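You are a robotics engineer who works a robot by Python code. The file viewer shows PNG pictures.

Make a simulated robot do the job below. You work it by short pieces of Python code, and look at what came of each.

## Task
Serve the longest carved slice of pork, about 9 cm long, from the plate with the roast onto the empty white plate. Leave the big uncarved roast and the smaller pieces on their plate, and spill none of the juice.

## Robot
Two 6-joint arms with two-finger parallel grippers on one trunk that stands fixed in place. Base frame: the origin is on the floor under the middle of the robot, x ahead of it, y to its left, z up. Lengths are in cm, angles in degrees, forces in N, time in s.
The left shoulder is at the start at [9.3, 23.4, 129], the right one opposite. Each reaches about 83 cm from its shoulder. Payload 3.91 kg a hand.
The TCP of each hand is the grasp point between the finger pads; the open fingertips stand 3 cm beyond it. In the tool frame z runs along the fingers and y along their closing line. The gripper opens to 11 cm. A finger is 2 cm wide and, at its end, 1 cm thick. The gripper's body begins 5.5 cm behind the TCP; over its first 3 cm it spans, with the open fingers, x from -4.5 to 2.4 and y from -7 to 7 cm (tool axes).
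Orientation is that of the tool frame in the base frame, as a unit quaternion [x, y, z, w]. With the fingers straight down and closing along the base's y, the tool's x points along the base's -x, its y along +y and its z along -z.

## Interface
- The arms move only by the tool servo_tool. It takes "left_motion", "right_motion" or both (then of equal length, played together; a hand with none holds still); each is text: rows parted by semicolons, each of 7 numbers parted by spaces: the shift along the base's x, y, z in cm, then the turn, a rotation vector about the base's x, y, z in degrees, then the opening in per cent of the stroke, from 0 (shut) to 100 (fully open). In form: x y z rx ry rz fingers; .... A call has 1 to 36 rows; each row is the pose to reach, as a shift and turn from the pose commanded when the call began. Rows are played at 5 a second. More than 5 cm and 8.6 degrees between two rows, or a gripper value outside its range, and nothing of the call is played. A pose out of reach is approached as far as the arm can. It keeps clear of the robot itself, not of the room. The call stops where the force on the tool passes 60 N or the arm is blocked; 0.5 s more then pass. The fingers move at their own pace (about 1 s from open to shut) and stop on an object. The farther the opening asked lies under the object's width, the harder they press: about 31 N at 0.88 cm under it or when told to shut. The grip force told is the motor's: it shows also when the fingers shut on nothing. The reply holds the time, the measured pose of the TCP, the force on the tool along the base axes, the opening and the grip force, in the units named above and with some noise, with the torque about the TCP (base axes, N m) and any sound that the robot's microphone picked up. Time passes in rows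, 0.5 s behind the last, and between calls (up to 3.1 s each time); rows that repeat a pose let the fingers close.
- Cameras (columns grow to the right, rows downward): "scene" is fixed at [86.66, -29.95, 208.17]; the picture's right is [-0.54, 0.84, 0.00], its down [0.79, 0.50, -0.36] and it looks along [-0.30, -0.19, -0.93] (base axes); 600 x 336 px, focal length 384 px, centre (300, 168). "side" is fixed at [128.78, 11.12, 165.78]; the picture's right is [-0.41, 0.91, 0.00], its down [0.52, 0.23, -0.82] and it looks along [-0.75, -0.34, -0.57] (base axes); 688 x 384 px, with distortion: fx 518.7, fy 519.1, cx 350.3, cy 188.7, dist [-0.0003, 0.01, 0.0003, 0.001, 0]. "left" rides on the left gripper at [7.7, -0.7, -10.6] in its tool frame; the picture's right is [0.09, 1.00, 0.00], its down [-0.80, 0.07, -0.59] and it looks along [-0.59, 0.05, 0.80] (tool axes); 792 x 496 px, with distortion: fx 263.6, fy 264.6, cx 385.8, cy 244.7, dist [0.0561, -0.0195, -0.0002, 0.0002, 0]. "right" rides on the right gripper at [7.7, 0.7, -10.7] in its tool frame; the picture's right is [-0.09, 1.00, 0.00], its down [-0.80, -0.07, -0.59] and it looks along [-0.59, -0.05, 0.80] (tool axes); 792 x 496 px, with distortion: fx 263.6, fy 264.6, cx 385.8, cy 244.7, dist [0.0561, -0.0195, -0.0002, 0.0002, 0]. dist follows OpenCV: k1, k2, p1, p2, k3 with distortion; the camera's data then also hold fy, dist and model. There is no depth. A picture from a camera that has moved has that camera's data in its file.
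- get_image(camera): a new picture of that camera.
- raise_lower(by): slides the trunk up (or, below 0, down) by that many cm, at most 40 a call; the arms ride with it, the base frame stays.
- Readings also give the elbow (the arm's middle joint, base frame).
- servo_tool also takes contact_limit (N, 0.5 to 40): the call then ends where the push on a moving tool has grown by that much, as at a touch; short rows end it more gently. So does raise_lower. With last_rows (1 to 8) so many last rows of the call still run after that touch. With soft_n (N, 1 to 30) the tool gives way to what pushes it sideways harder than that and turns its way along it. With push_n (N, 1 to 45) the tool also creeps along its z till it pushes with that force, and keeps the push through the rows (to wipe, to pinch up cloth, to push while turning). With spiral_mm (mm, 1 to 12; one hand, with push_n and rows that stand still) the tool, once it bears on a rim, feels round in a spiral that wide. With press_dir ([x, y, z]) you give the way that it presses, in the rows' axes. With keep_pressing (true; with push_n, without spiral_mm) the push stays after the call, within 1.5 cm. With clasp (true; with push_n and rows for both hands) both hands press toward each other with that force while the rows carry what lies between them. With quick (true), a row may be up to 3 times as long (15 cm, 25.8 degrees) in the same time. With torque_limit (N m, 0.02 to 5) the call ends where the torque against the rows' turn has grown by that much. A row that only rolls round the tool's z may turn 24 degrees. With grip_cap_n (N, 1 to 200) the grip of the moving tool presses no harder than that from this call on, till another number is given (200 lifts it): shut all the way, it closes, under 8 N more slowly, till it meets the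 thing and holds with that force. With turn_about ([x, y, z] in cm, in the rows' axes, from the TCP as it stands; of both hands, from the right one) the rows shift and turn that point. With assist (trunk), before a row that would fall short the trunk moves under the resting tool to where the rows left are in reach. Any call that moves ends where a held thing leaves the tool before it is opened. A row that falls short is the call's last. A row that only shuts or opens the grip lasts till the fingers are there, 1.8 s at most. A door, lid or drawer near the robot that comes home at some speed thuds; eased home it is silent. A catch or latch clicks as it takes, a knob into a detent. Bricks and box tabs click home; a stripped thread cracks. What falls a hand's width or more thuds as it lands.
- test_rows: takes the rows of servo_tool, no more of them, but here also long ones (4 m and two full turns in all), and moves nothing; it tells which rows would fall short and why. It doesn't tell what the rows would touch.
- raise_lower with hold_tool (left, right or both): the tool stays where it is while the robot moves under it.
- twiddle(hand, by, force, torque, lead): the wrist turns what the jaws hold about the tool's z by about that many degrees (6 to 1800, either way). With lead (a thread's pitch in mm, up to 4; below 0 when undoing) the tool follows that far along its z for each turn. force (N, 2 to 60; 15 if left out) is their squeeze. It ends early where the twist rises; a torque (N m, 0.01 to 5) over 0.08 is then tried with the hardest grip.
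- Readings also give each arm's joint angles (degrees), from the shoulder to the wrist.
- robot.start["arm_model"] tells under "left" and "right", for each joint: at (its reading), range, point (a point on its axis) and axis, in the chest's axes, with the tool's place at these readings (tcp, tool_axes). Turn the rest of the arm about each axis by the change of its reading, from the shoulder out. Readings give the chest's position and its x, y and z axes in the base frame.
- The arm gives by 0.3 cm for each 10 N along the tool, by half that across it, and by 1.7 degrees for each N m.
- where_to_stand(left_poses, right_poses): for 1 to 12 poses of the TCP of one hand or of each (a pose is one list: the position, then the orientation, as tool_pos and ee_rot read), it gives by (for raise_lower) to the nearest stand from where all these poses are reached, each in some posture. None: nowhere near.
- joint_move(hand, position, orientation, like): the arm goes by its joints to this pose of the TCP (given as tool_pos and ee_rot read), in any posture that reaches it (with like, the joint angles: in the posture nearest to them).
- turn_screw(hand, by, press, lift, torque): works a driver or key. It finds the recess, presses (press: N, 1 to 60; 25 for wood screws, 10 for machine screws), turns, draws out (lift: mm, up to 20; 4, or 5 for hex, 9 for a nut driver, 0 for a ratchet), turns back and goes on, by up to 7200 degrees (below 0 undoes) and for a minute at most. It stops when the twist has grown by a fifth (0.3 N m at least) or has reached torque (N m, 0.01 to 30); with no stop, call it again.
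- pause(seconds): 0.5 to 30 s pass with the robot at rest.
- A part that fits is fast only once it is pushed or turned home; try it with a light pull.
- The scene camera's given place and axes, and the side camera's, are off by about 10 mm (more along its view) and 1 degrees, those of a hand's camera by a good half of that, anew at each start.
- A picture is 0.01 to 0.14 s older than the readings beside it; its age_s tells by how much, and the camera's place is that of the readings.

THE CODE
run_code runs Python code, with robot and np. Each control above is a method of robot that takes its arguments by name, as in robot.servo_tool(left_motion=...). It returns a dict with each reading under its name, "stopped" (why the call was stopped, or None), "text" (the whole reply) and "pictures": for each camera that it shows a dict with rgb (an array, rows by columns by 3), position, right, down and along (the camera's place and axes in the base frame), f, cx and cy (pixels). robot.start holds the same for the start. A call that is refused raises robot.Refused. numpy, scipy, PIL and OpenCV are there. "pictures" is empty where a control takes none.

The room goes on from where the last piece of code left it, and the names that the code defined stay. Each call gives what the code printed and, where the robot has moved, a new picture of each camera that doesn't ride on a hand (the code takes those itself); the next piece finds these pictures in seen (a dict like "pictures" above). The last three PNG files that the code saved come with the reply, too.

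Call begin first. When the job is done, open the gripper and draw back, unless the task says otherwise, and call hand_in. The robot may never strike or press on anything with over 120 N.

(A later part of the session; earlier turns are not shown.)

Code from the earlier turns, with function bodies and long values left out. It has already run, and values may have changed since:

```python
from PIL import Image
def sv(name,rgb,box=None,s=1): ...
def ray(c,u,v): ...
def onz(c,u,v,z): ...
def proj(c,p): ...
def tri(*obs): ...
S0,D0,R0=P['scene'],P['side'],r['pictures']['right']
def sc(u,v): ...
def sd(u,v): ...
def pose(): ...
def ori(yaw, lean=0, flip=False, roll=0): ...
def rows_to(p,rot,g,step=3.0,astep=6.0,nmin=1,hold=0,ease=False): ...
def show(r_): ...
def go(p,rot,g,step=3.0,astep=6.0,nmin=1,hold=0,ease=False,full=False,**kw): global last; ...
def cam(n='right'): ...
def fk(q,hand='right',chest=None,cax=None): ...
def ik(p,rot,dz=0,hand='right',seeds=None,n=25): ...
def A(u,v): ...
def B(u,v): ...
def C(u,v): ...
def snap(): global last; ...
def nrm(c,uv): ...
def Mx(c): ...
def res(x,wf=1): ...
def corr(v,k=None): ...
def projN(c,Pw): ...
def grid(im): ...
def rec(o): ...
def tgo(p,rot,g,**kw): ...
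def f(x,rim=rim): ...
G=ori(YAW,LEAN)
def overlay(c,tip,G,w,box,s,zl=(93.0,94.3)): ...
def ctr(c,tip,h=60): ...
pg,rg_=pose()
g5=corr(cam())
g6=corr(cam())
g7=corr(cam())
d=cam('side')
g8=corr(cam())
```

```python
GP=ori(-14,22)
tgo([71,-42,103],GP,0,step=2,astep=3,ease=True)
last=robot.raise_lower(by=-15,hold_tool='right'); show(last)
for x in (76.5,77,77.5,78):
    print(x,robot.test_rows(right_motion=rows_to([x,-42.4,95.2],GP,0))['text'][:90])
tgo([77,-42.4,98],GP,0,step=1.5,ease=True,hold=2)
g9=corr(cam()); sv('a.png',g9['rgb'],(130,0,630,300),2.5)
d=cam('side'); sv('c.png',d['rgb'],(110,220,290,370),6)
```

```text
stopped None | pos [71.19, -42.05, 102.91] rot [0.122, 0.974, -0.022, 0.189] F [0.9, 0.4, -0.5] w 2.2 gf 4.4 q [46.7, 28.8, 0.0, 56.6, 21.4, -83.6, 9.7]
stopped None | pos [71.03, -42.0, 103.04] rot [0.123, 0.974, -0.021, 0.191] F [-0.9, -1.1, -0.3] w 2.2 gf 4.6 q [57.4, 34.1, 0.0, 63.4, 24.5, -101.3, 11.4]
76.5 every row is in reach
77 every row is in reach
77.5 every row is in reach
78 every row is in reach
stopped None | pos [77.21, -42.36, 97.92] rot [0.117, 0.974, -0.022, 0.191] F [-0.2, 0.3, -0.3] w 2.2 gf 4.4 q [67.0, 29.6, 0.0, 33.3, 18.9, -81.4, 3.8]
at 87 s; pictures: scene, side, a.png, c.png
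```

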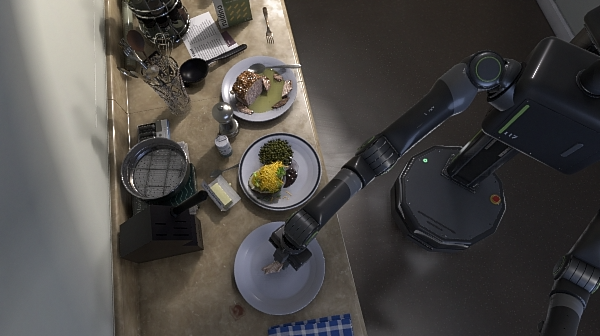

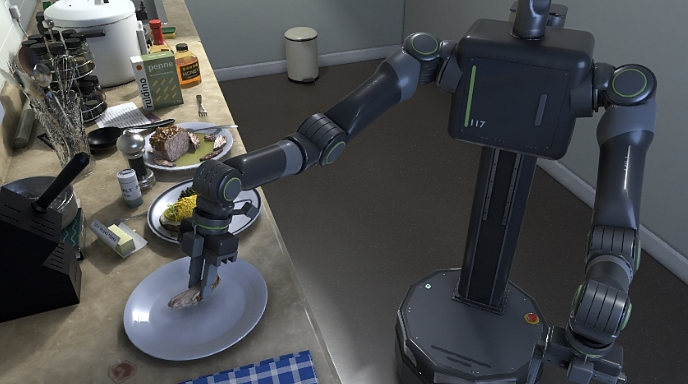

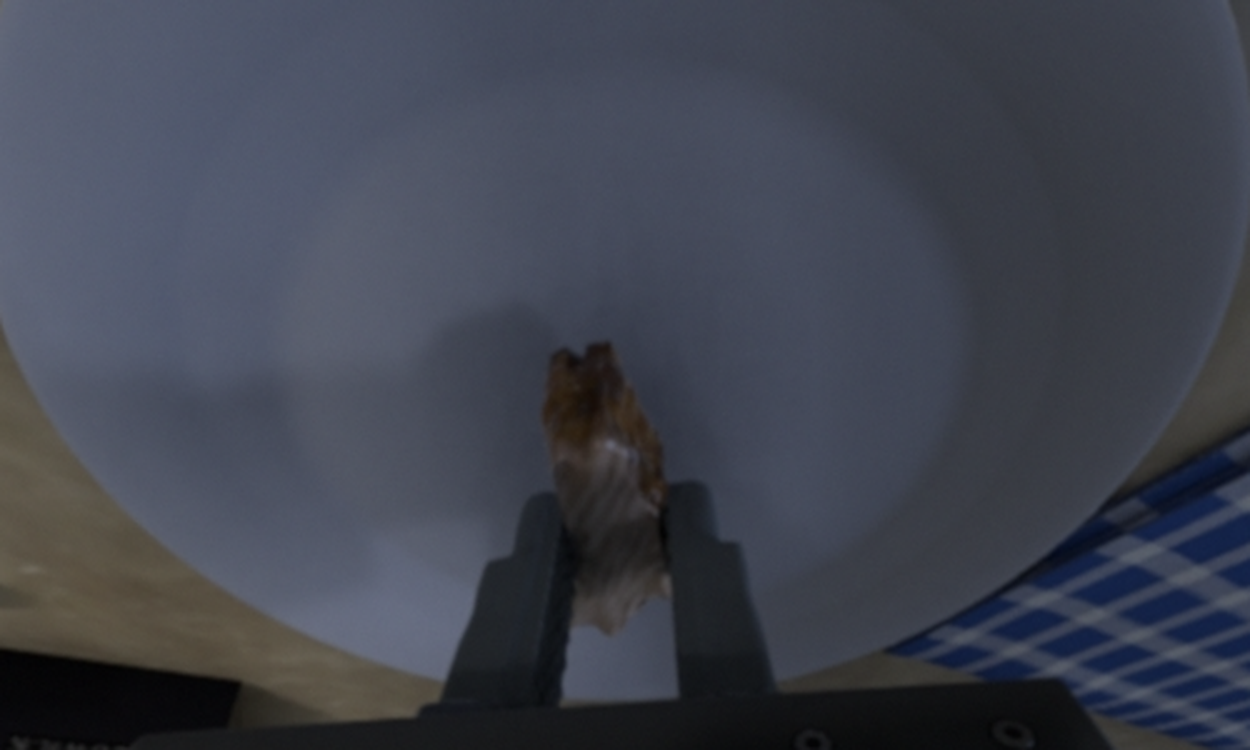

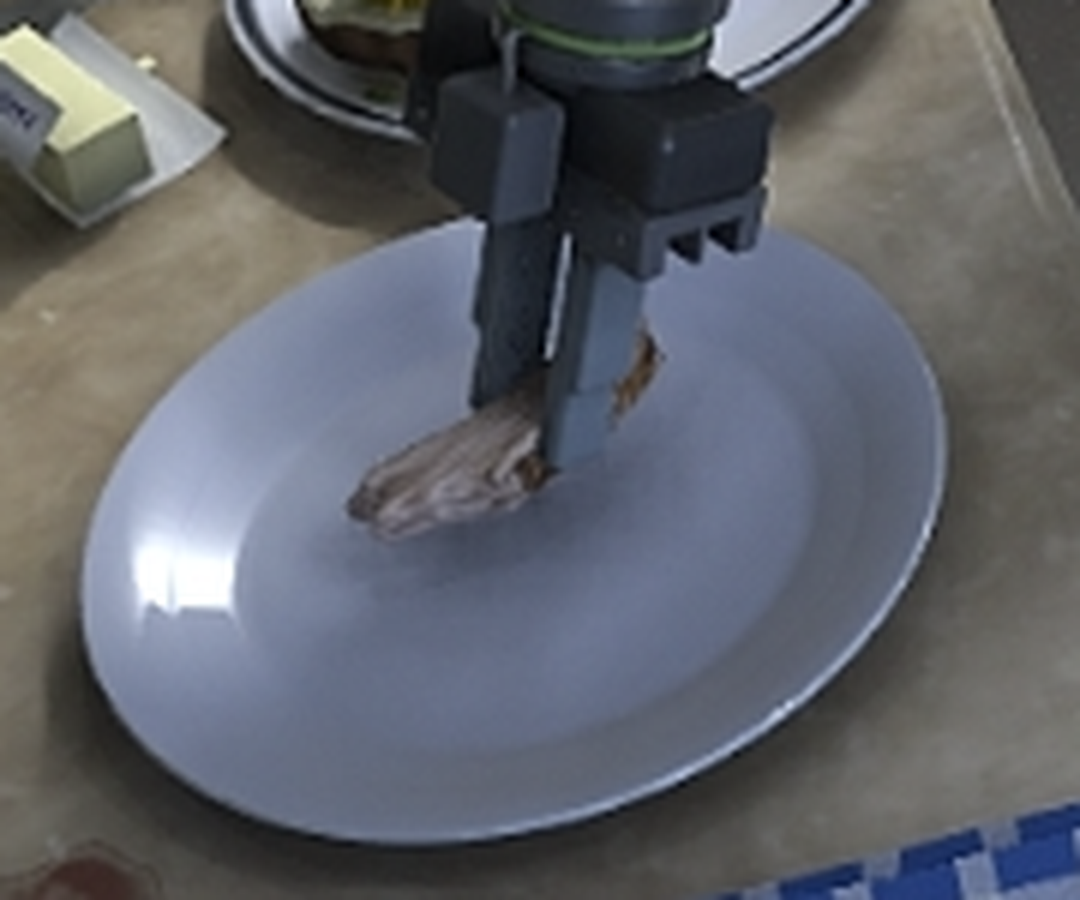

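```python
go([77.2,-42.4,96.4],GP,0,step=0.4,contact_limit=2)
if not last['stopped']:
    go([77.2,-42.4,94.8],GP,0,step=0.1,contact_limit=1.8,full=True)
last=robot.pause(seconds=1); show(last); print(last.get('right_mean force'))
g10=corr(cam()); sv('a.png',g10['rgb'],(270,110,490,300),4)
d=cam('side'); sv('c.png',d['rgb'],(140,260,250,340),9)
```

```text
stopped None | pos [77.23, -42.52, 96.31] rot [0.122, 0.975, -0.026, 0.186] F [0.2, 0.2, 0.5] w 2.2 gf 4.6 q [66.8, 29.1, 0.0, 31.0, 18.4, -79.3, 3.9]
time: 90.8
left_tool_pos: [64.13, 23.41, 88.06]
left_ee_rot: [0.0, 1.0, 0.002, -0.001]
left_wrist_force: [-0.4, 0.0, 0.3]
left_torque: [0.03, 0.0, 0.0]
left_grip_width: 11.02
left_grasp_force: 0.0
left_joint angles: [47.7, 10.9, 0.0, 67.6, 13.0, -114.0, 8.0]
left_elbow: [36.48, 26.72, 97.09]
right_tool_pos: [77.11, -42.44, 95.8]
right_ee_rot: [0.122, 0.975, -0.026, 0.186]
right_wrist_force: [0.2, 0.1, 0.6]
right_torque: [-0.02, -0.01, 0.0]
right_grip_width: 2.2
right_grasp_force: 4.3
right_joint angles: [66.2, 28.9, 0.0, 31.2, 18.4, -78.9, 4.0]
right_elbow: [41.42, -34.48, 110.09]
right joints allow a turn about the tool's z of: [160.0, -170.0]
trunk travel left (down, up): [-68.0, 26.0]
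chest position: [0.73, 0.03, 118.47]
chest axes: [[1.0, 0.0, -0.0056], [0.0, 1.0, 0.0007], [0.0056, -0.0007, 1.0]]
stopped in row 10 (right hand): the force on the tool changed by as much as was asked; the commanded pose now lies on the row's line, as far along as the tool got
stopped None | pos [77.12, -42.45, 95.82] rot [0.122, 0.975, -0.026, 0.186] F [0.0, -0.1, 0.5] w 2.2 gf 4.6 q [66.3, 28.9, 0.0, 31.2, 18.4, -78.9, 4.0]
[0.16, -0.03, -0.07]
at 92 s; pictures: scene, side, a.png, c.png
```

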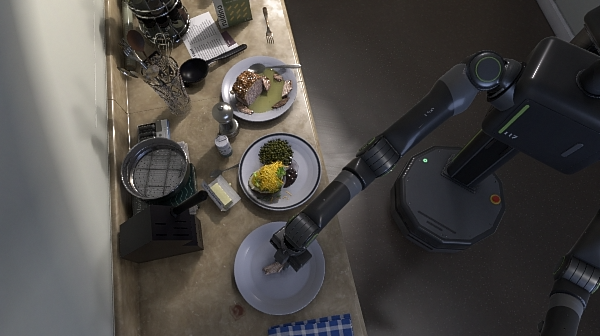

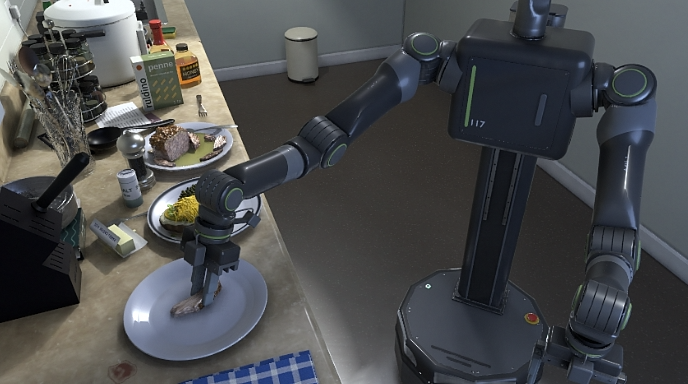

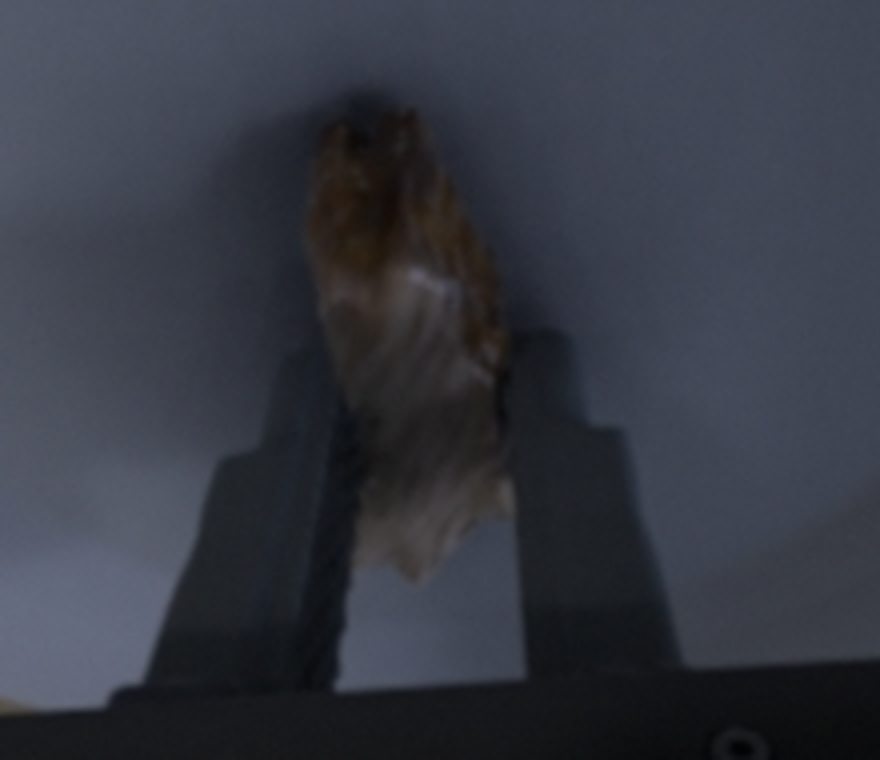

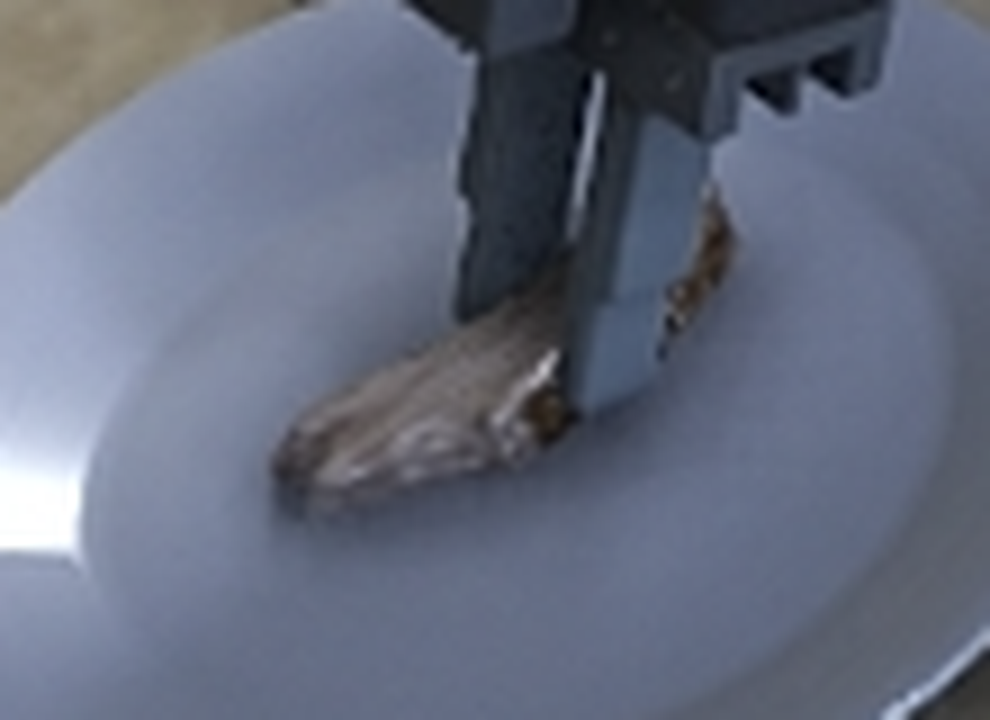

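```python
last=robot.servo_tool(right_motion='; '.join('0 0 0 0 0 0 %d'%g for g in (22,25,28,32,36,40,45,45,45))); print(last['text'])
p,ro=pose()
tgo(p+[-1.5,0.4,6],GP,45,step=1,ease=True)
tgo([70,-41,107],ori(-12,18),100,step=2,ease=True,hold=3)
h1=corr(cam()); sv('a.png',h1['rgb'],(230,30,550,290),3.5)
d=cam('side'); sv('c.png',d['rgb'],(110,220,290,370),6)
```

```text
time: 93.7
left_tool_pos: [64.13, 23.41, 88.06]
left_ee_rot: [0.0, 1.0, 0.002, -0.001]
left_wrist_force: [-0.1, -0.8, -0.6]
left_mean force: [0.1, 0.1, 0.09]
left_torque: [0.01, 0.04, -0.01]
left_grip_width: 11.02
left_grasp_force: 0.0
left_joint angles: [47.7, 10.9, 0.0, 67.7, 13.0, -114.0, 8.0]
left_elbow: [36.48, 26.72, 97.09]
right_tool_pos: [77.1, -42.42, 95.83]
right_ee_rot: [0.117, 0.975, -0.023, 0.188]
right_wrist_force: [-0.7, 1.1, 0.6]
right_mean force: [0.18, 0.17, -0.08]
right_torque: [0.04, 0.0, 0.03]
right_grip_width: 4.9
right_grasp_force: 0.1
right_joint angles: [66.0, 29.0, 0.0, 31.4, 18.8, -78.8, 3.4]
right_elbow: [41.33, -34.55, 110.3]
right joints allow a turn about the tool's z of: [160.0, -170.0]
trunk travel left (down, up): [-68.0, 26.0]
chest position: [0.73, 0.03, 118.47]
chest axes: [[1.0, 0.0, -0.0057], [0.0, 1.0, 0.0007], [0.0057, -0.0007, 1.0]]
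stopped None | pos [75.43, -42.03, 101.68] rot [0.121, 0.974, -0.025, 0.188] F [0.2, 0.1, 0.2] w 4.9 gf 0.0 q [65.3, 31.0, 0.0, 44.5, 19.8, -91.0, 6.6]
stopped None | pos [70.05, -40.83, 107.17] rot [0.106, 0.981, -0.015, 0.161] F [0.3, -0.2, -0.3] w 11.01 gf 0.1 q [62.2, 34.6, 0.0, 62.8, 25.5, -108.9, 9.9]
at 99 s; pictures: scene, side, a.png, c.png
```

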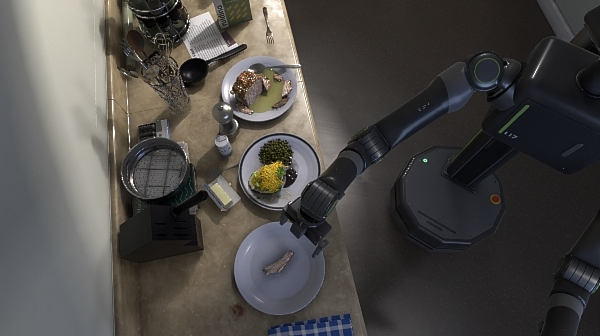

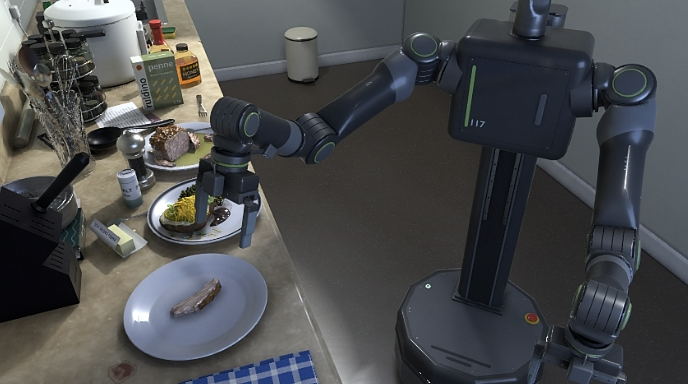

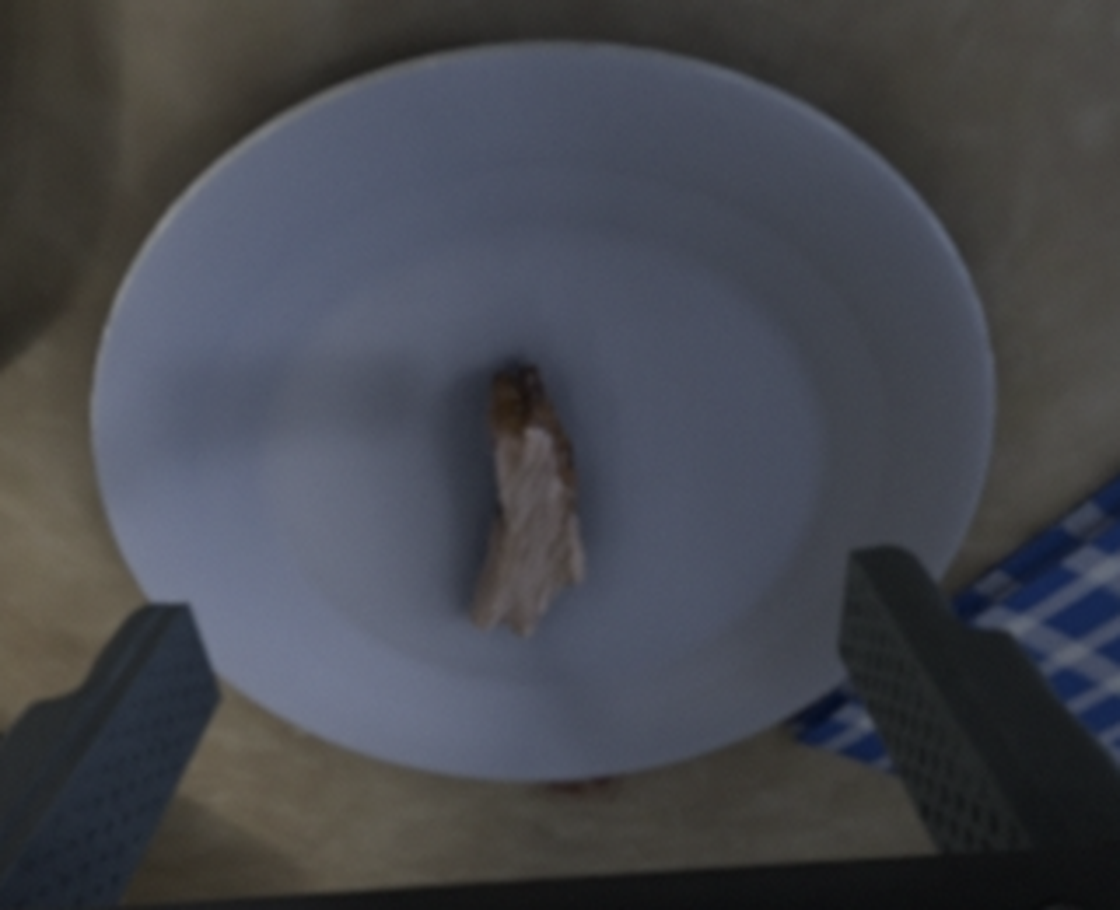

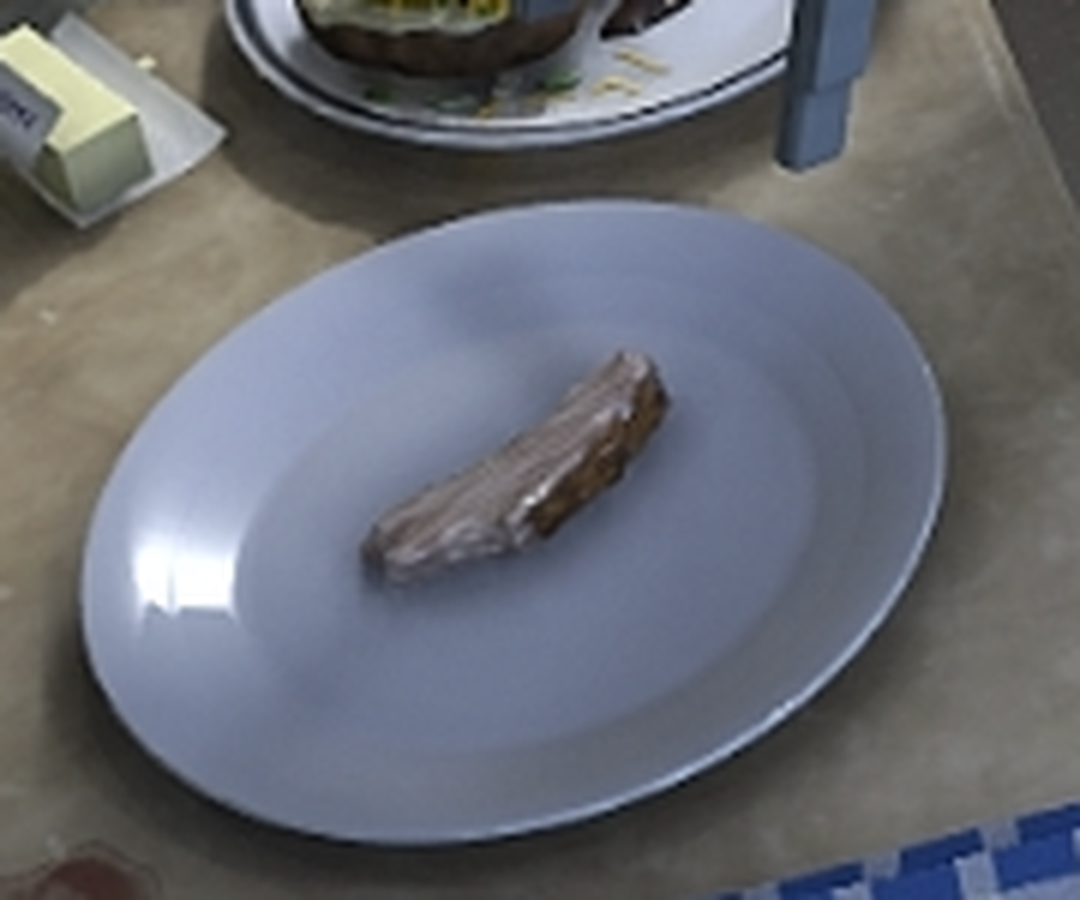

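```python
last=robot.raise_lower(by=10); show(last)
tgo([52,-33,114],ori(-10,18),100,step=3,ease=True,hold=2)
s1=cam('scene'); d1=cam('side')
def pair(a,b,box,s):
    f=lambda x: np.array(Image.fromarray(np.asarray(x['rgb']).astype(np.uint8)).crop(box).resize(((box[2]-box[0])*s,(box[3]-box[1])*s),Image.LANCZOS))
    return np.hstack([f(a),f(b)])
sv('a.png',pair(S0,s1,(170,20,350,330),4)); sv('b.png',pair(D0,d1,(100,90,280,260),5))
print('length',np.linalg.norm(onz(h1,230+515/3.5,30+362/3.5,92.8)-onz(h1,230+505/3.5,30+632/3.5,92.9)))
```

```text
stopped None | pos [70.2, -40.99, 117.04] rot [0.105, 0.982, -0.015, 0.158] F [0.4, 0.2, 0.0] w 11.01 gf 0.1 q [62.2, 34.6, 0.0, 62.6, 25.6, -109.0, 9.8]
NOT [52, -33, 114] right hand would fall short: row 4, 5, 6, 7, 8, 9, 10, 11, 12, 13 (row 4: joint 5 at its end (1 is at the shoulder); short by 1.3 cm and 0.0 degrees; the last pose is in reach with the trunk moved by 15.0 cm; with assist the robot looks for a place from which the rows are in reach)
Traceback (most recent call last):
  File "code28", line 3, in <module>
    tgo([52,-33,114],ori(-10,18),100,step=3,ease=True,hold=2)
    ~~~^^^^^^^^^^^^^^^^^^^^^^^^^^^^^^^^^^^^^^^^^^^^^^^^^^^^^^
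  File "code15", line 6, in tgo
    print('NOT',p,t); raise RuntimeError('reach')
                      ^^^^^^^^^^^^^^^^^^^^^^^^^^^
RuntimeError: reach
at 100 s; pictures: scene, side
```

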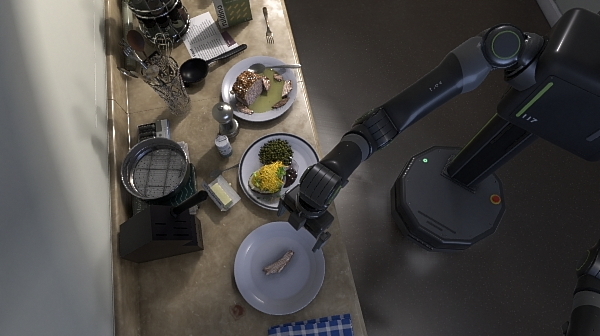

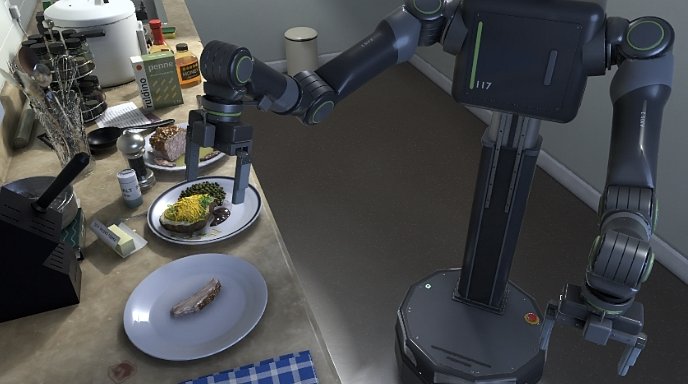

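```python
tgo([56,-33,116],ori(-10,45),100,step=3,ease=True,hold=2)
s1=cam('scene'); d1=cam('side')
def pair(a,b,box,s):
    f=lambda x: np.array(Image.fromarray(np.asarray(x['rgb']).astype(np.uint8)).crop(box).resize(((box[2]-box[0])*s,(box[3]-box[1])*s),Image.LANCZOS))
    return np.hstack([f(a),f(b)])
sv('a.png',pair(S0,s1,(170,20,350,330),4)); sv('b.png',pair(D0,d1,(100,90,280,260),5))
print('length',np.linalg.norm(onz(h1,230+515/3.5,30+362/3.5,92.8)-onz(h1,230+505/3.5,30+632/3.5,92.9)))
```

```text
stopped None | pos [55.92, -32.99, 116.09] rot [0.082, 0.92, -0.035, 0.381] F [0.2, 0.0, 0.2] w 11.01 gf 0.0 q [33.9, 34.6, 0.0, 124.1, 24.5, -110.8, 30.3]
length 10.3429489493316
at 103 s; pictures: scene, side, a.png, b.png
```

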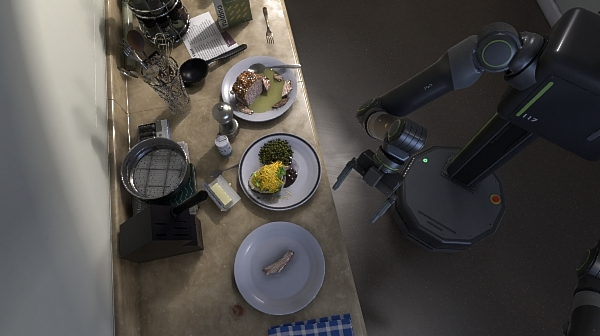

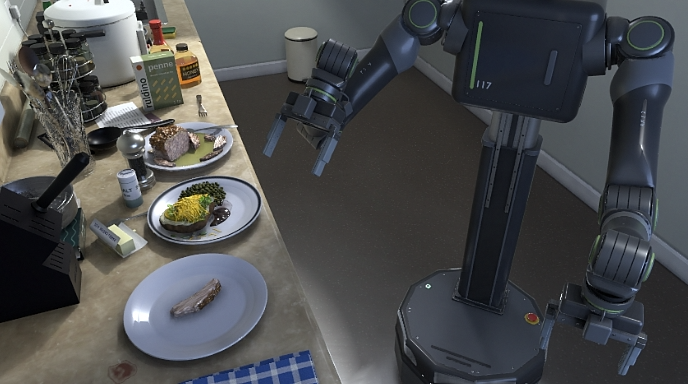

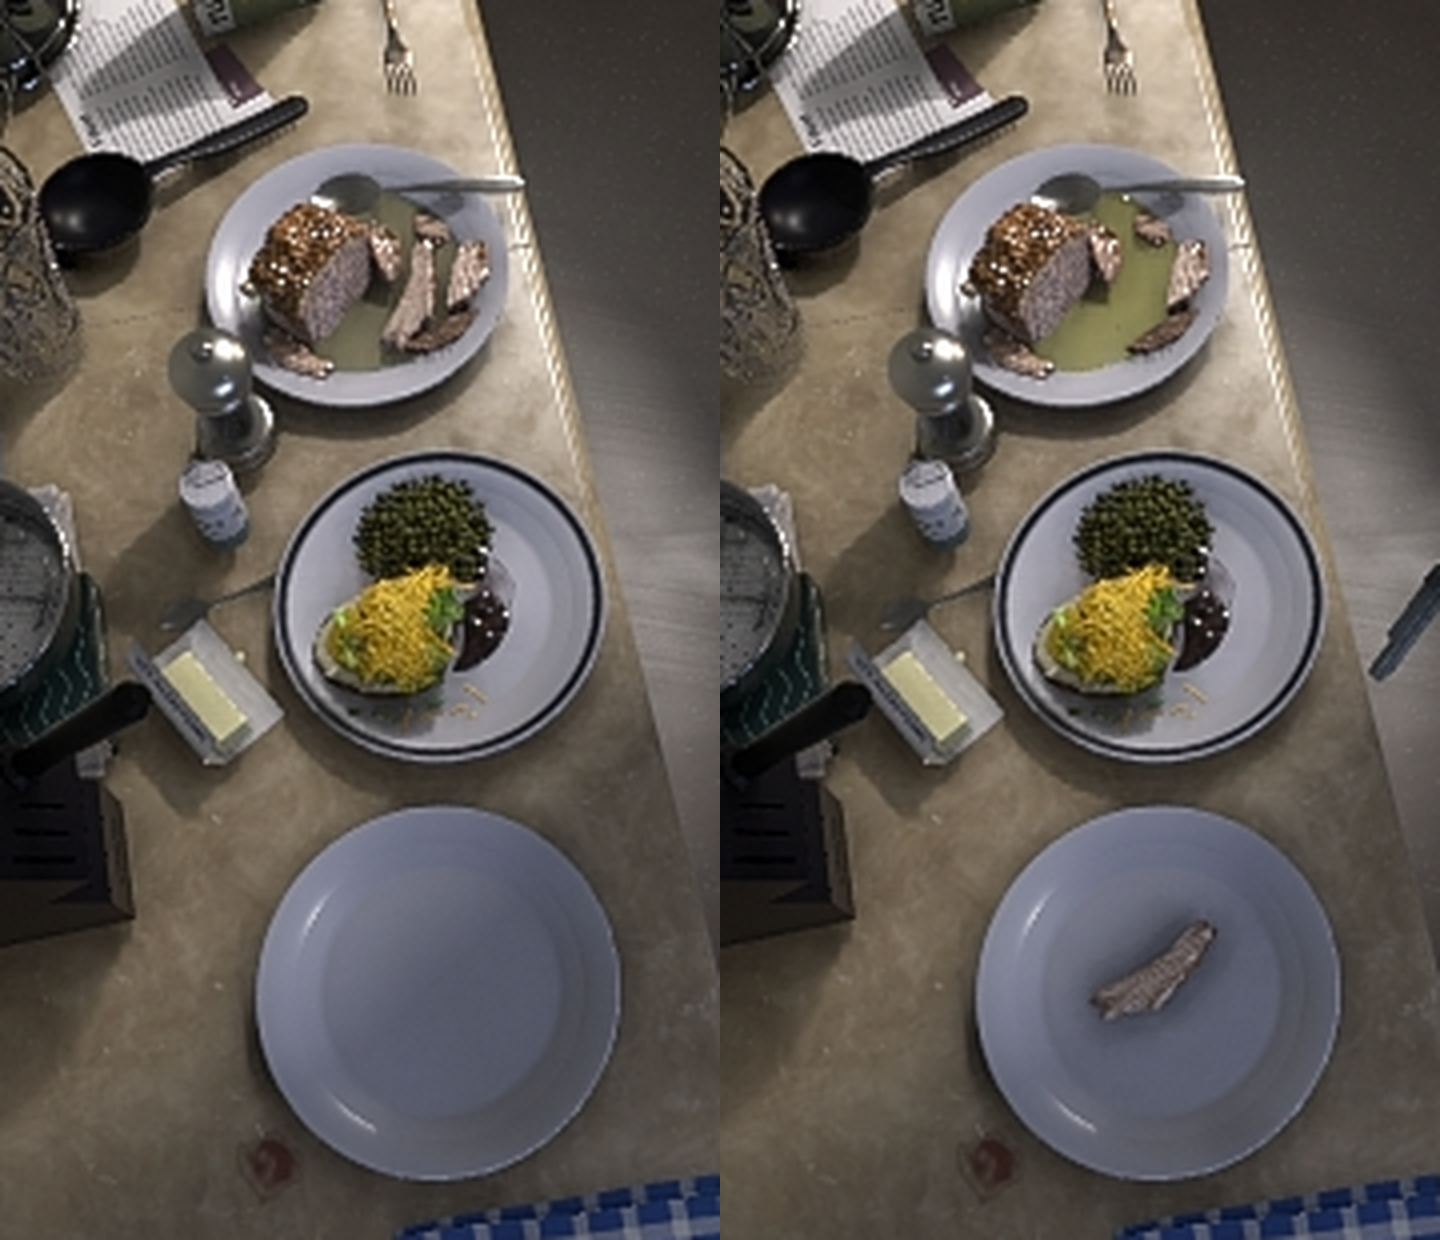

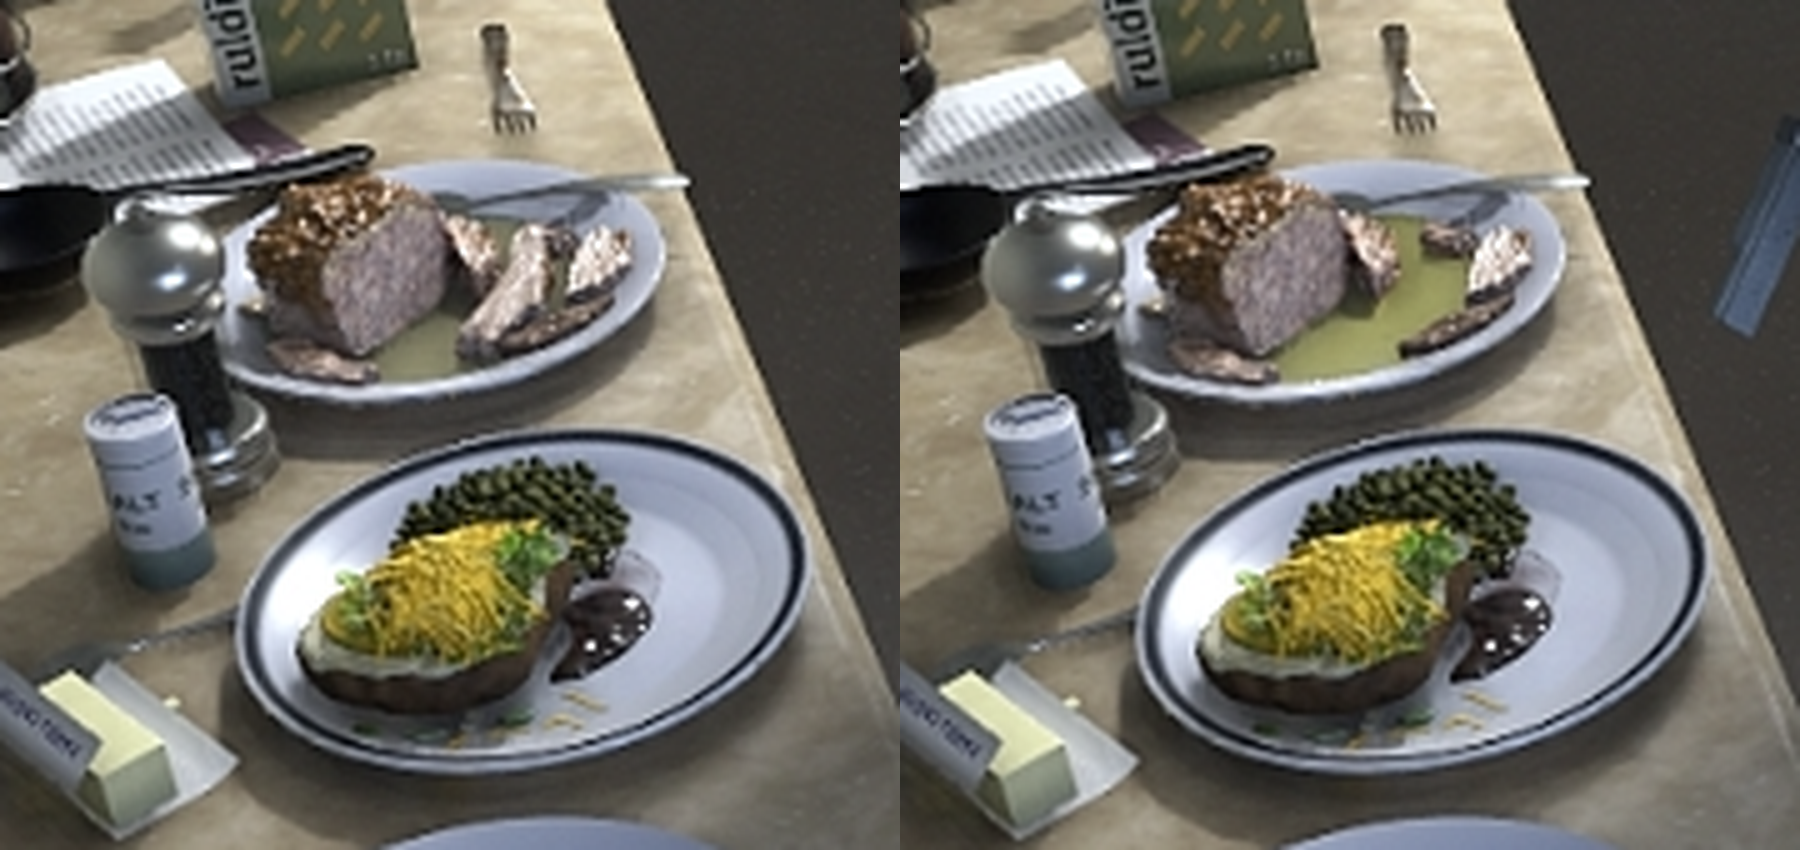

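Request:
hand_in()

```text
Handed in.
```

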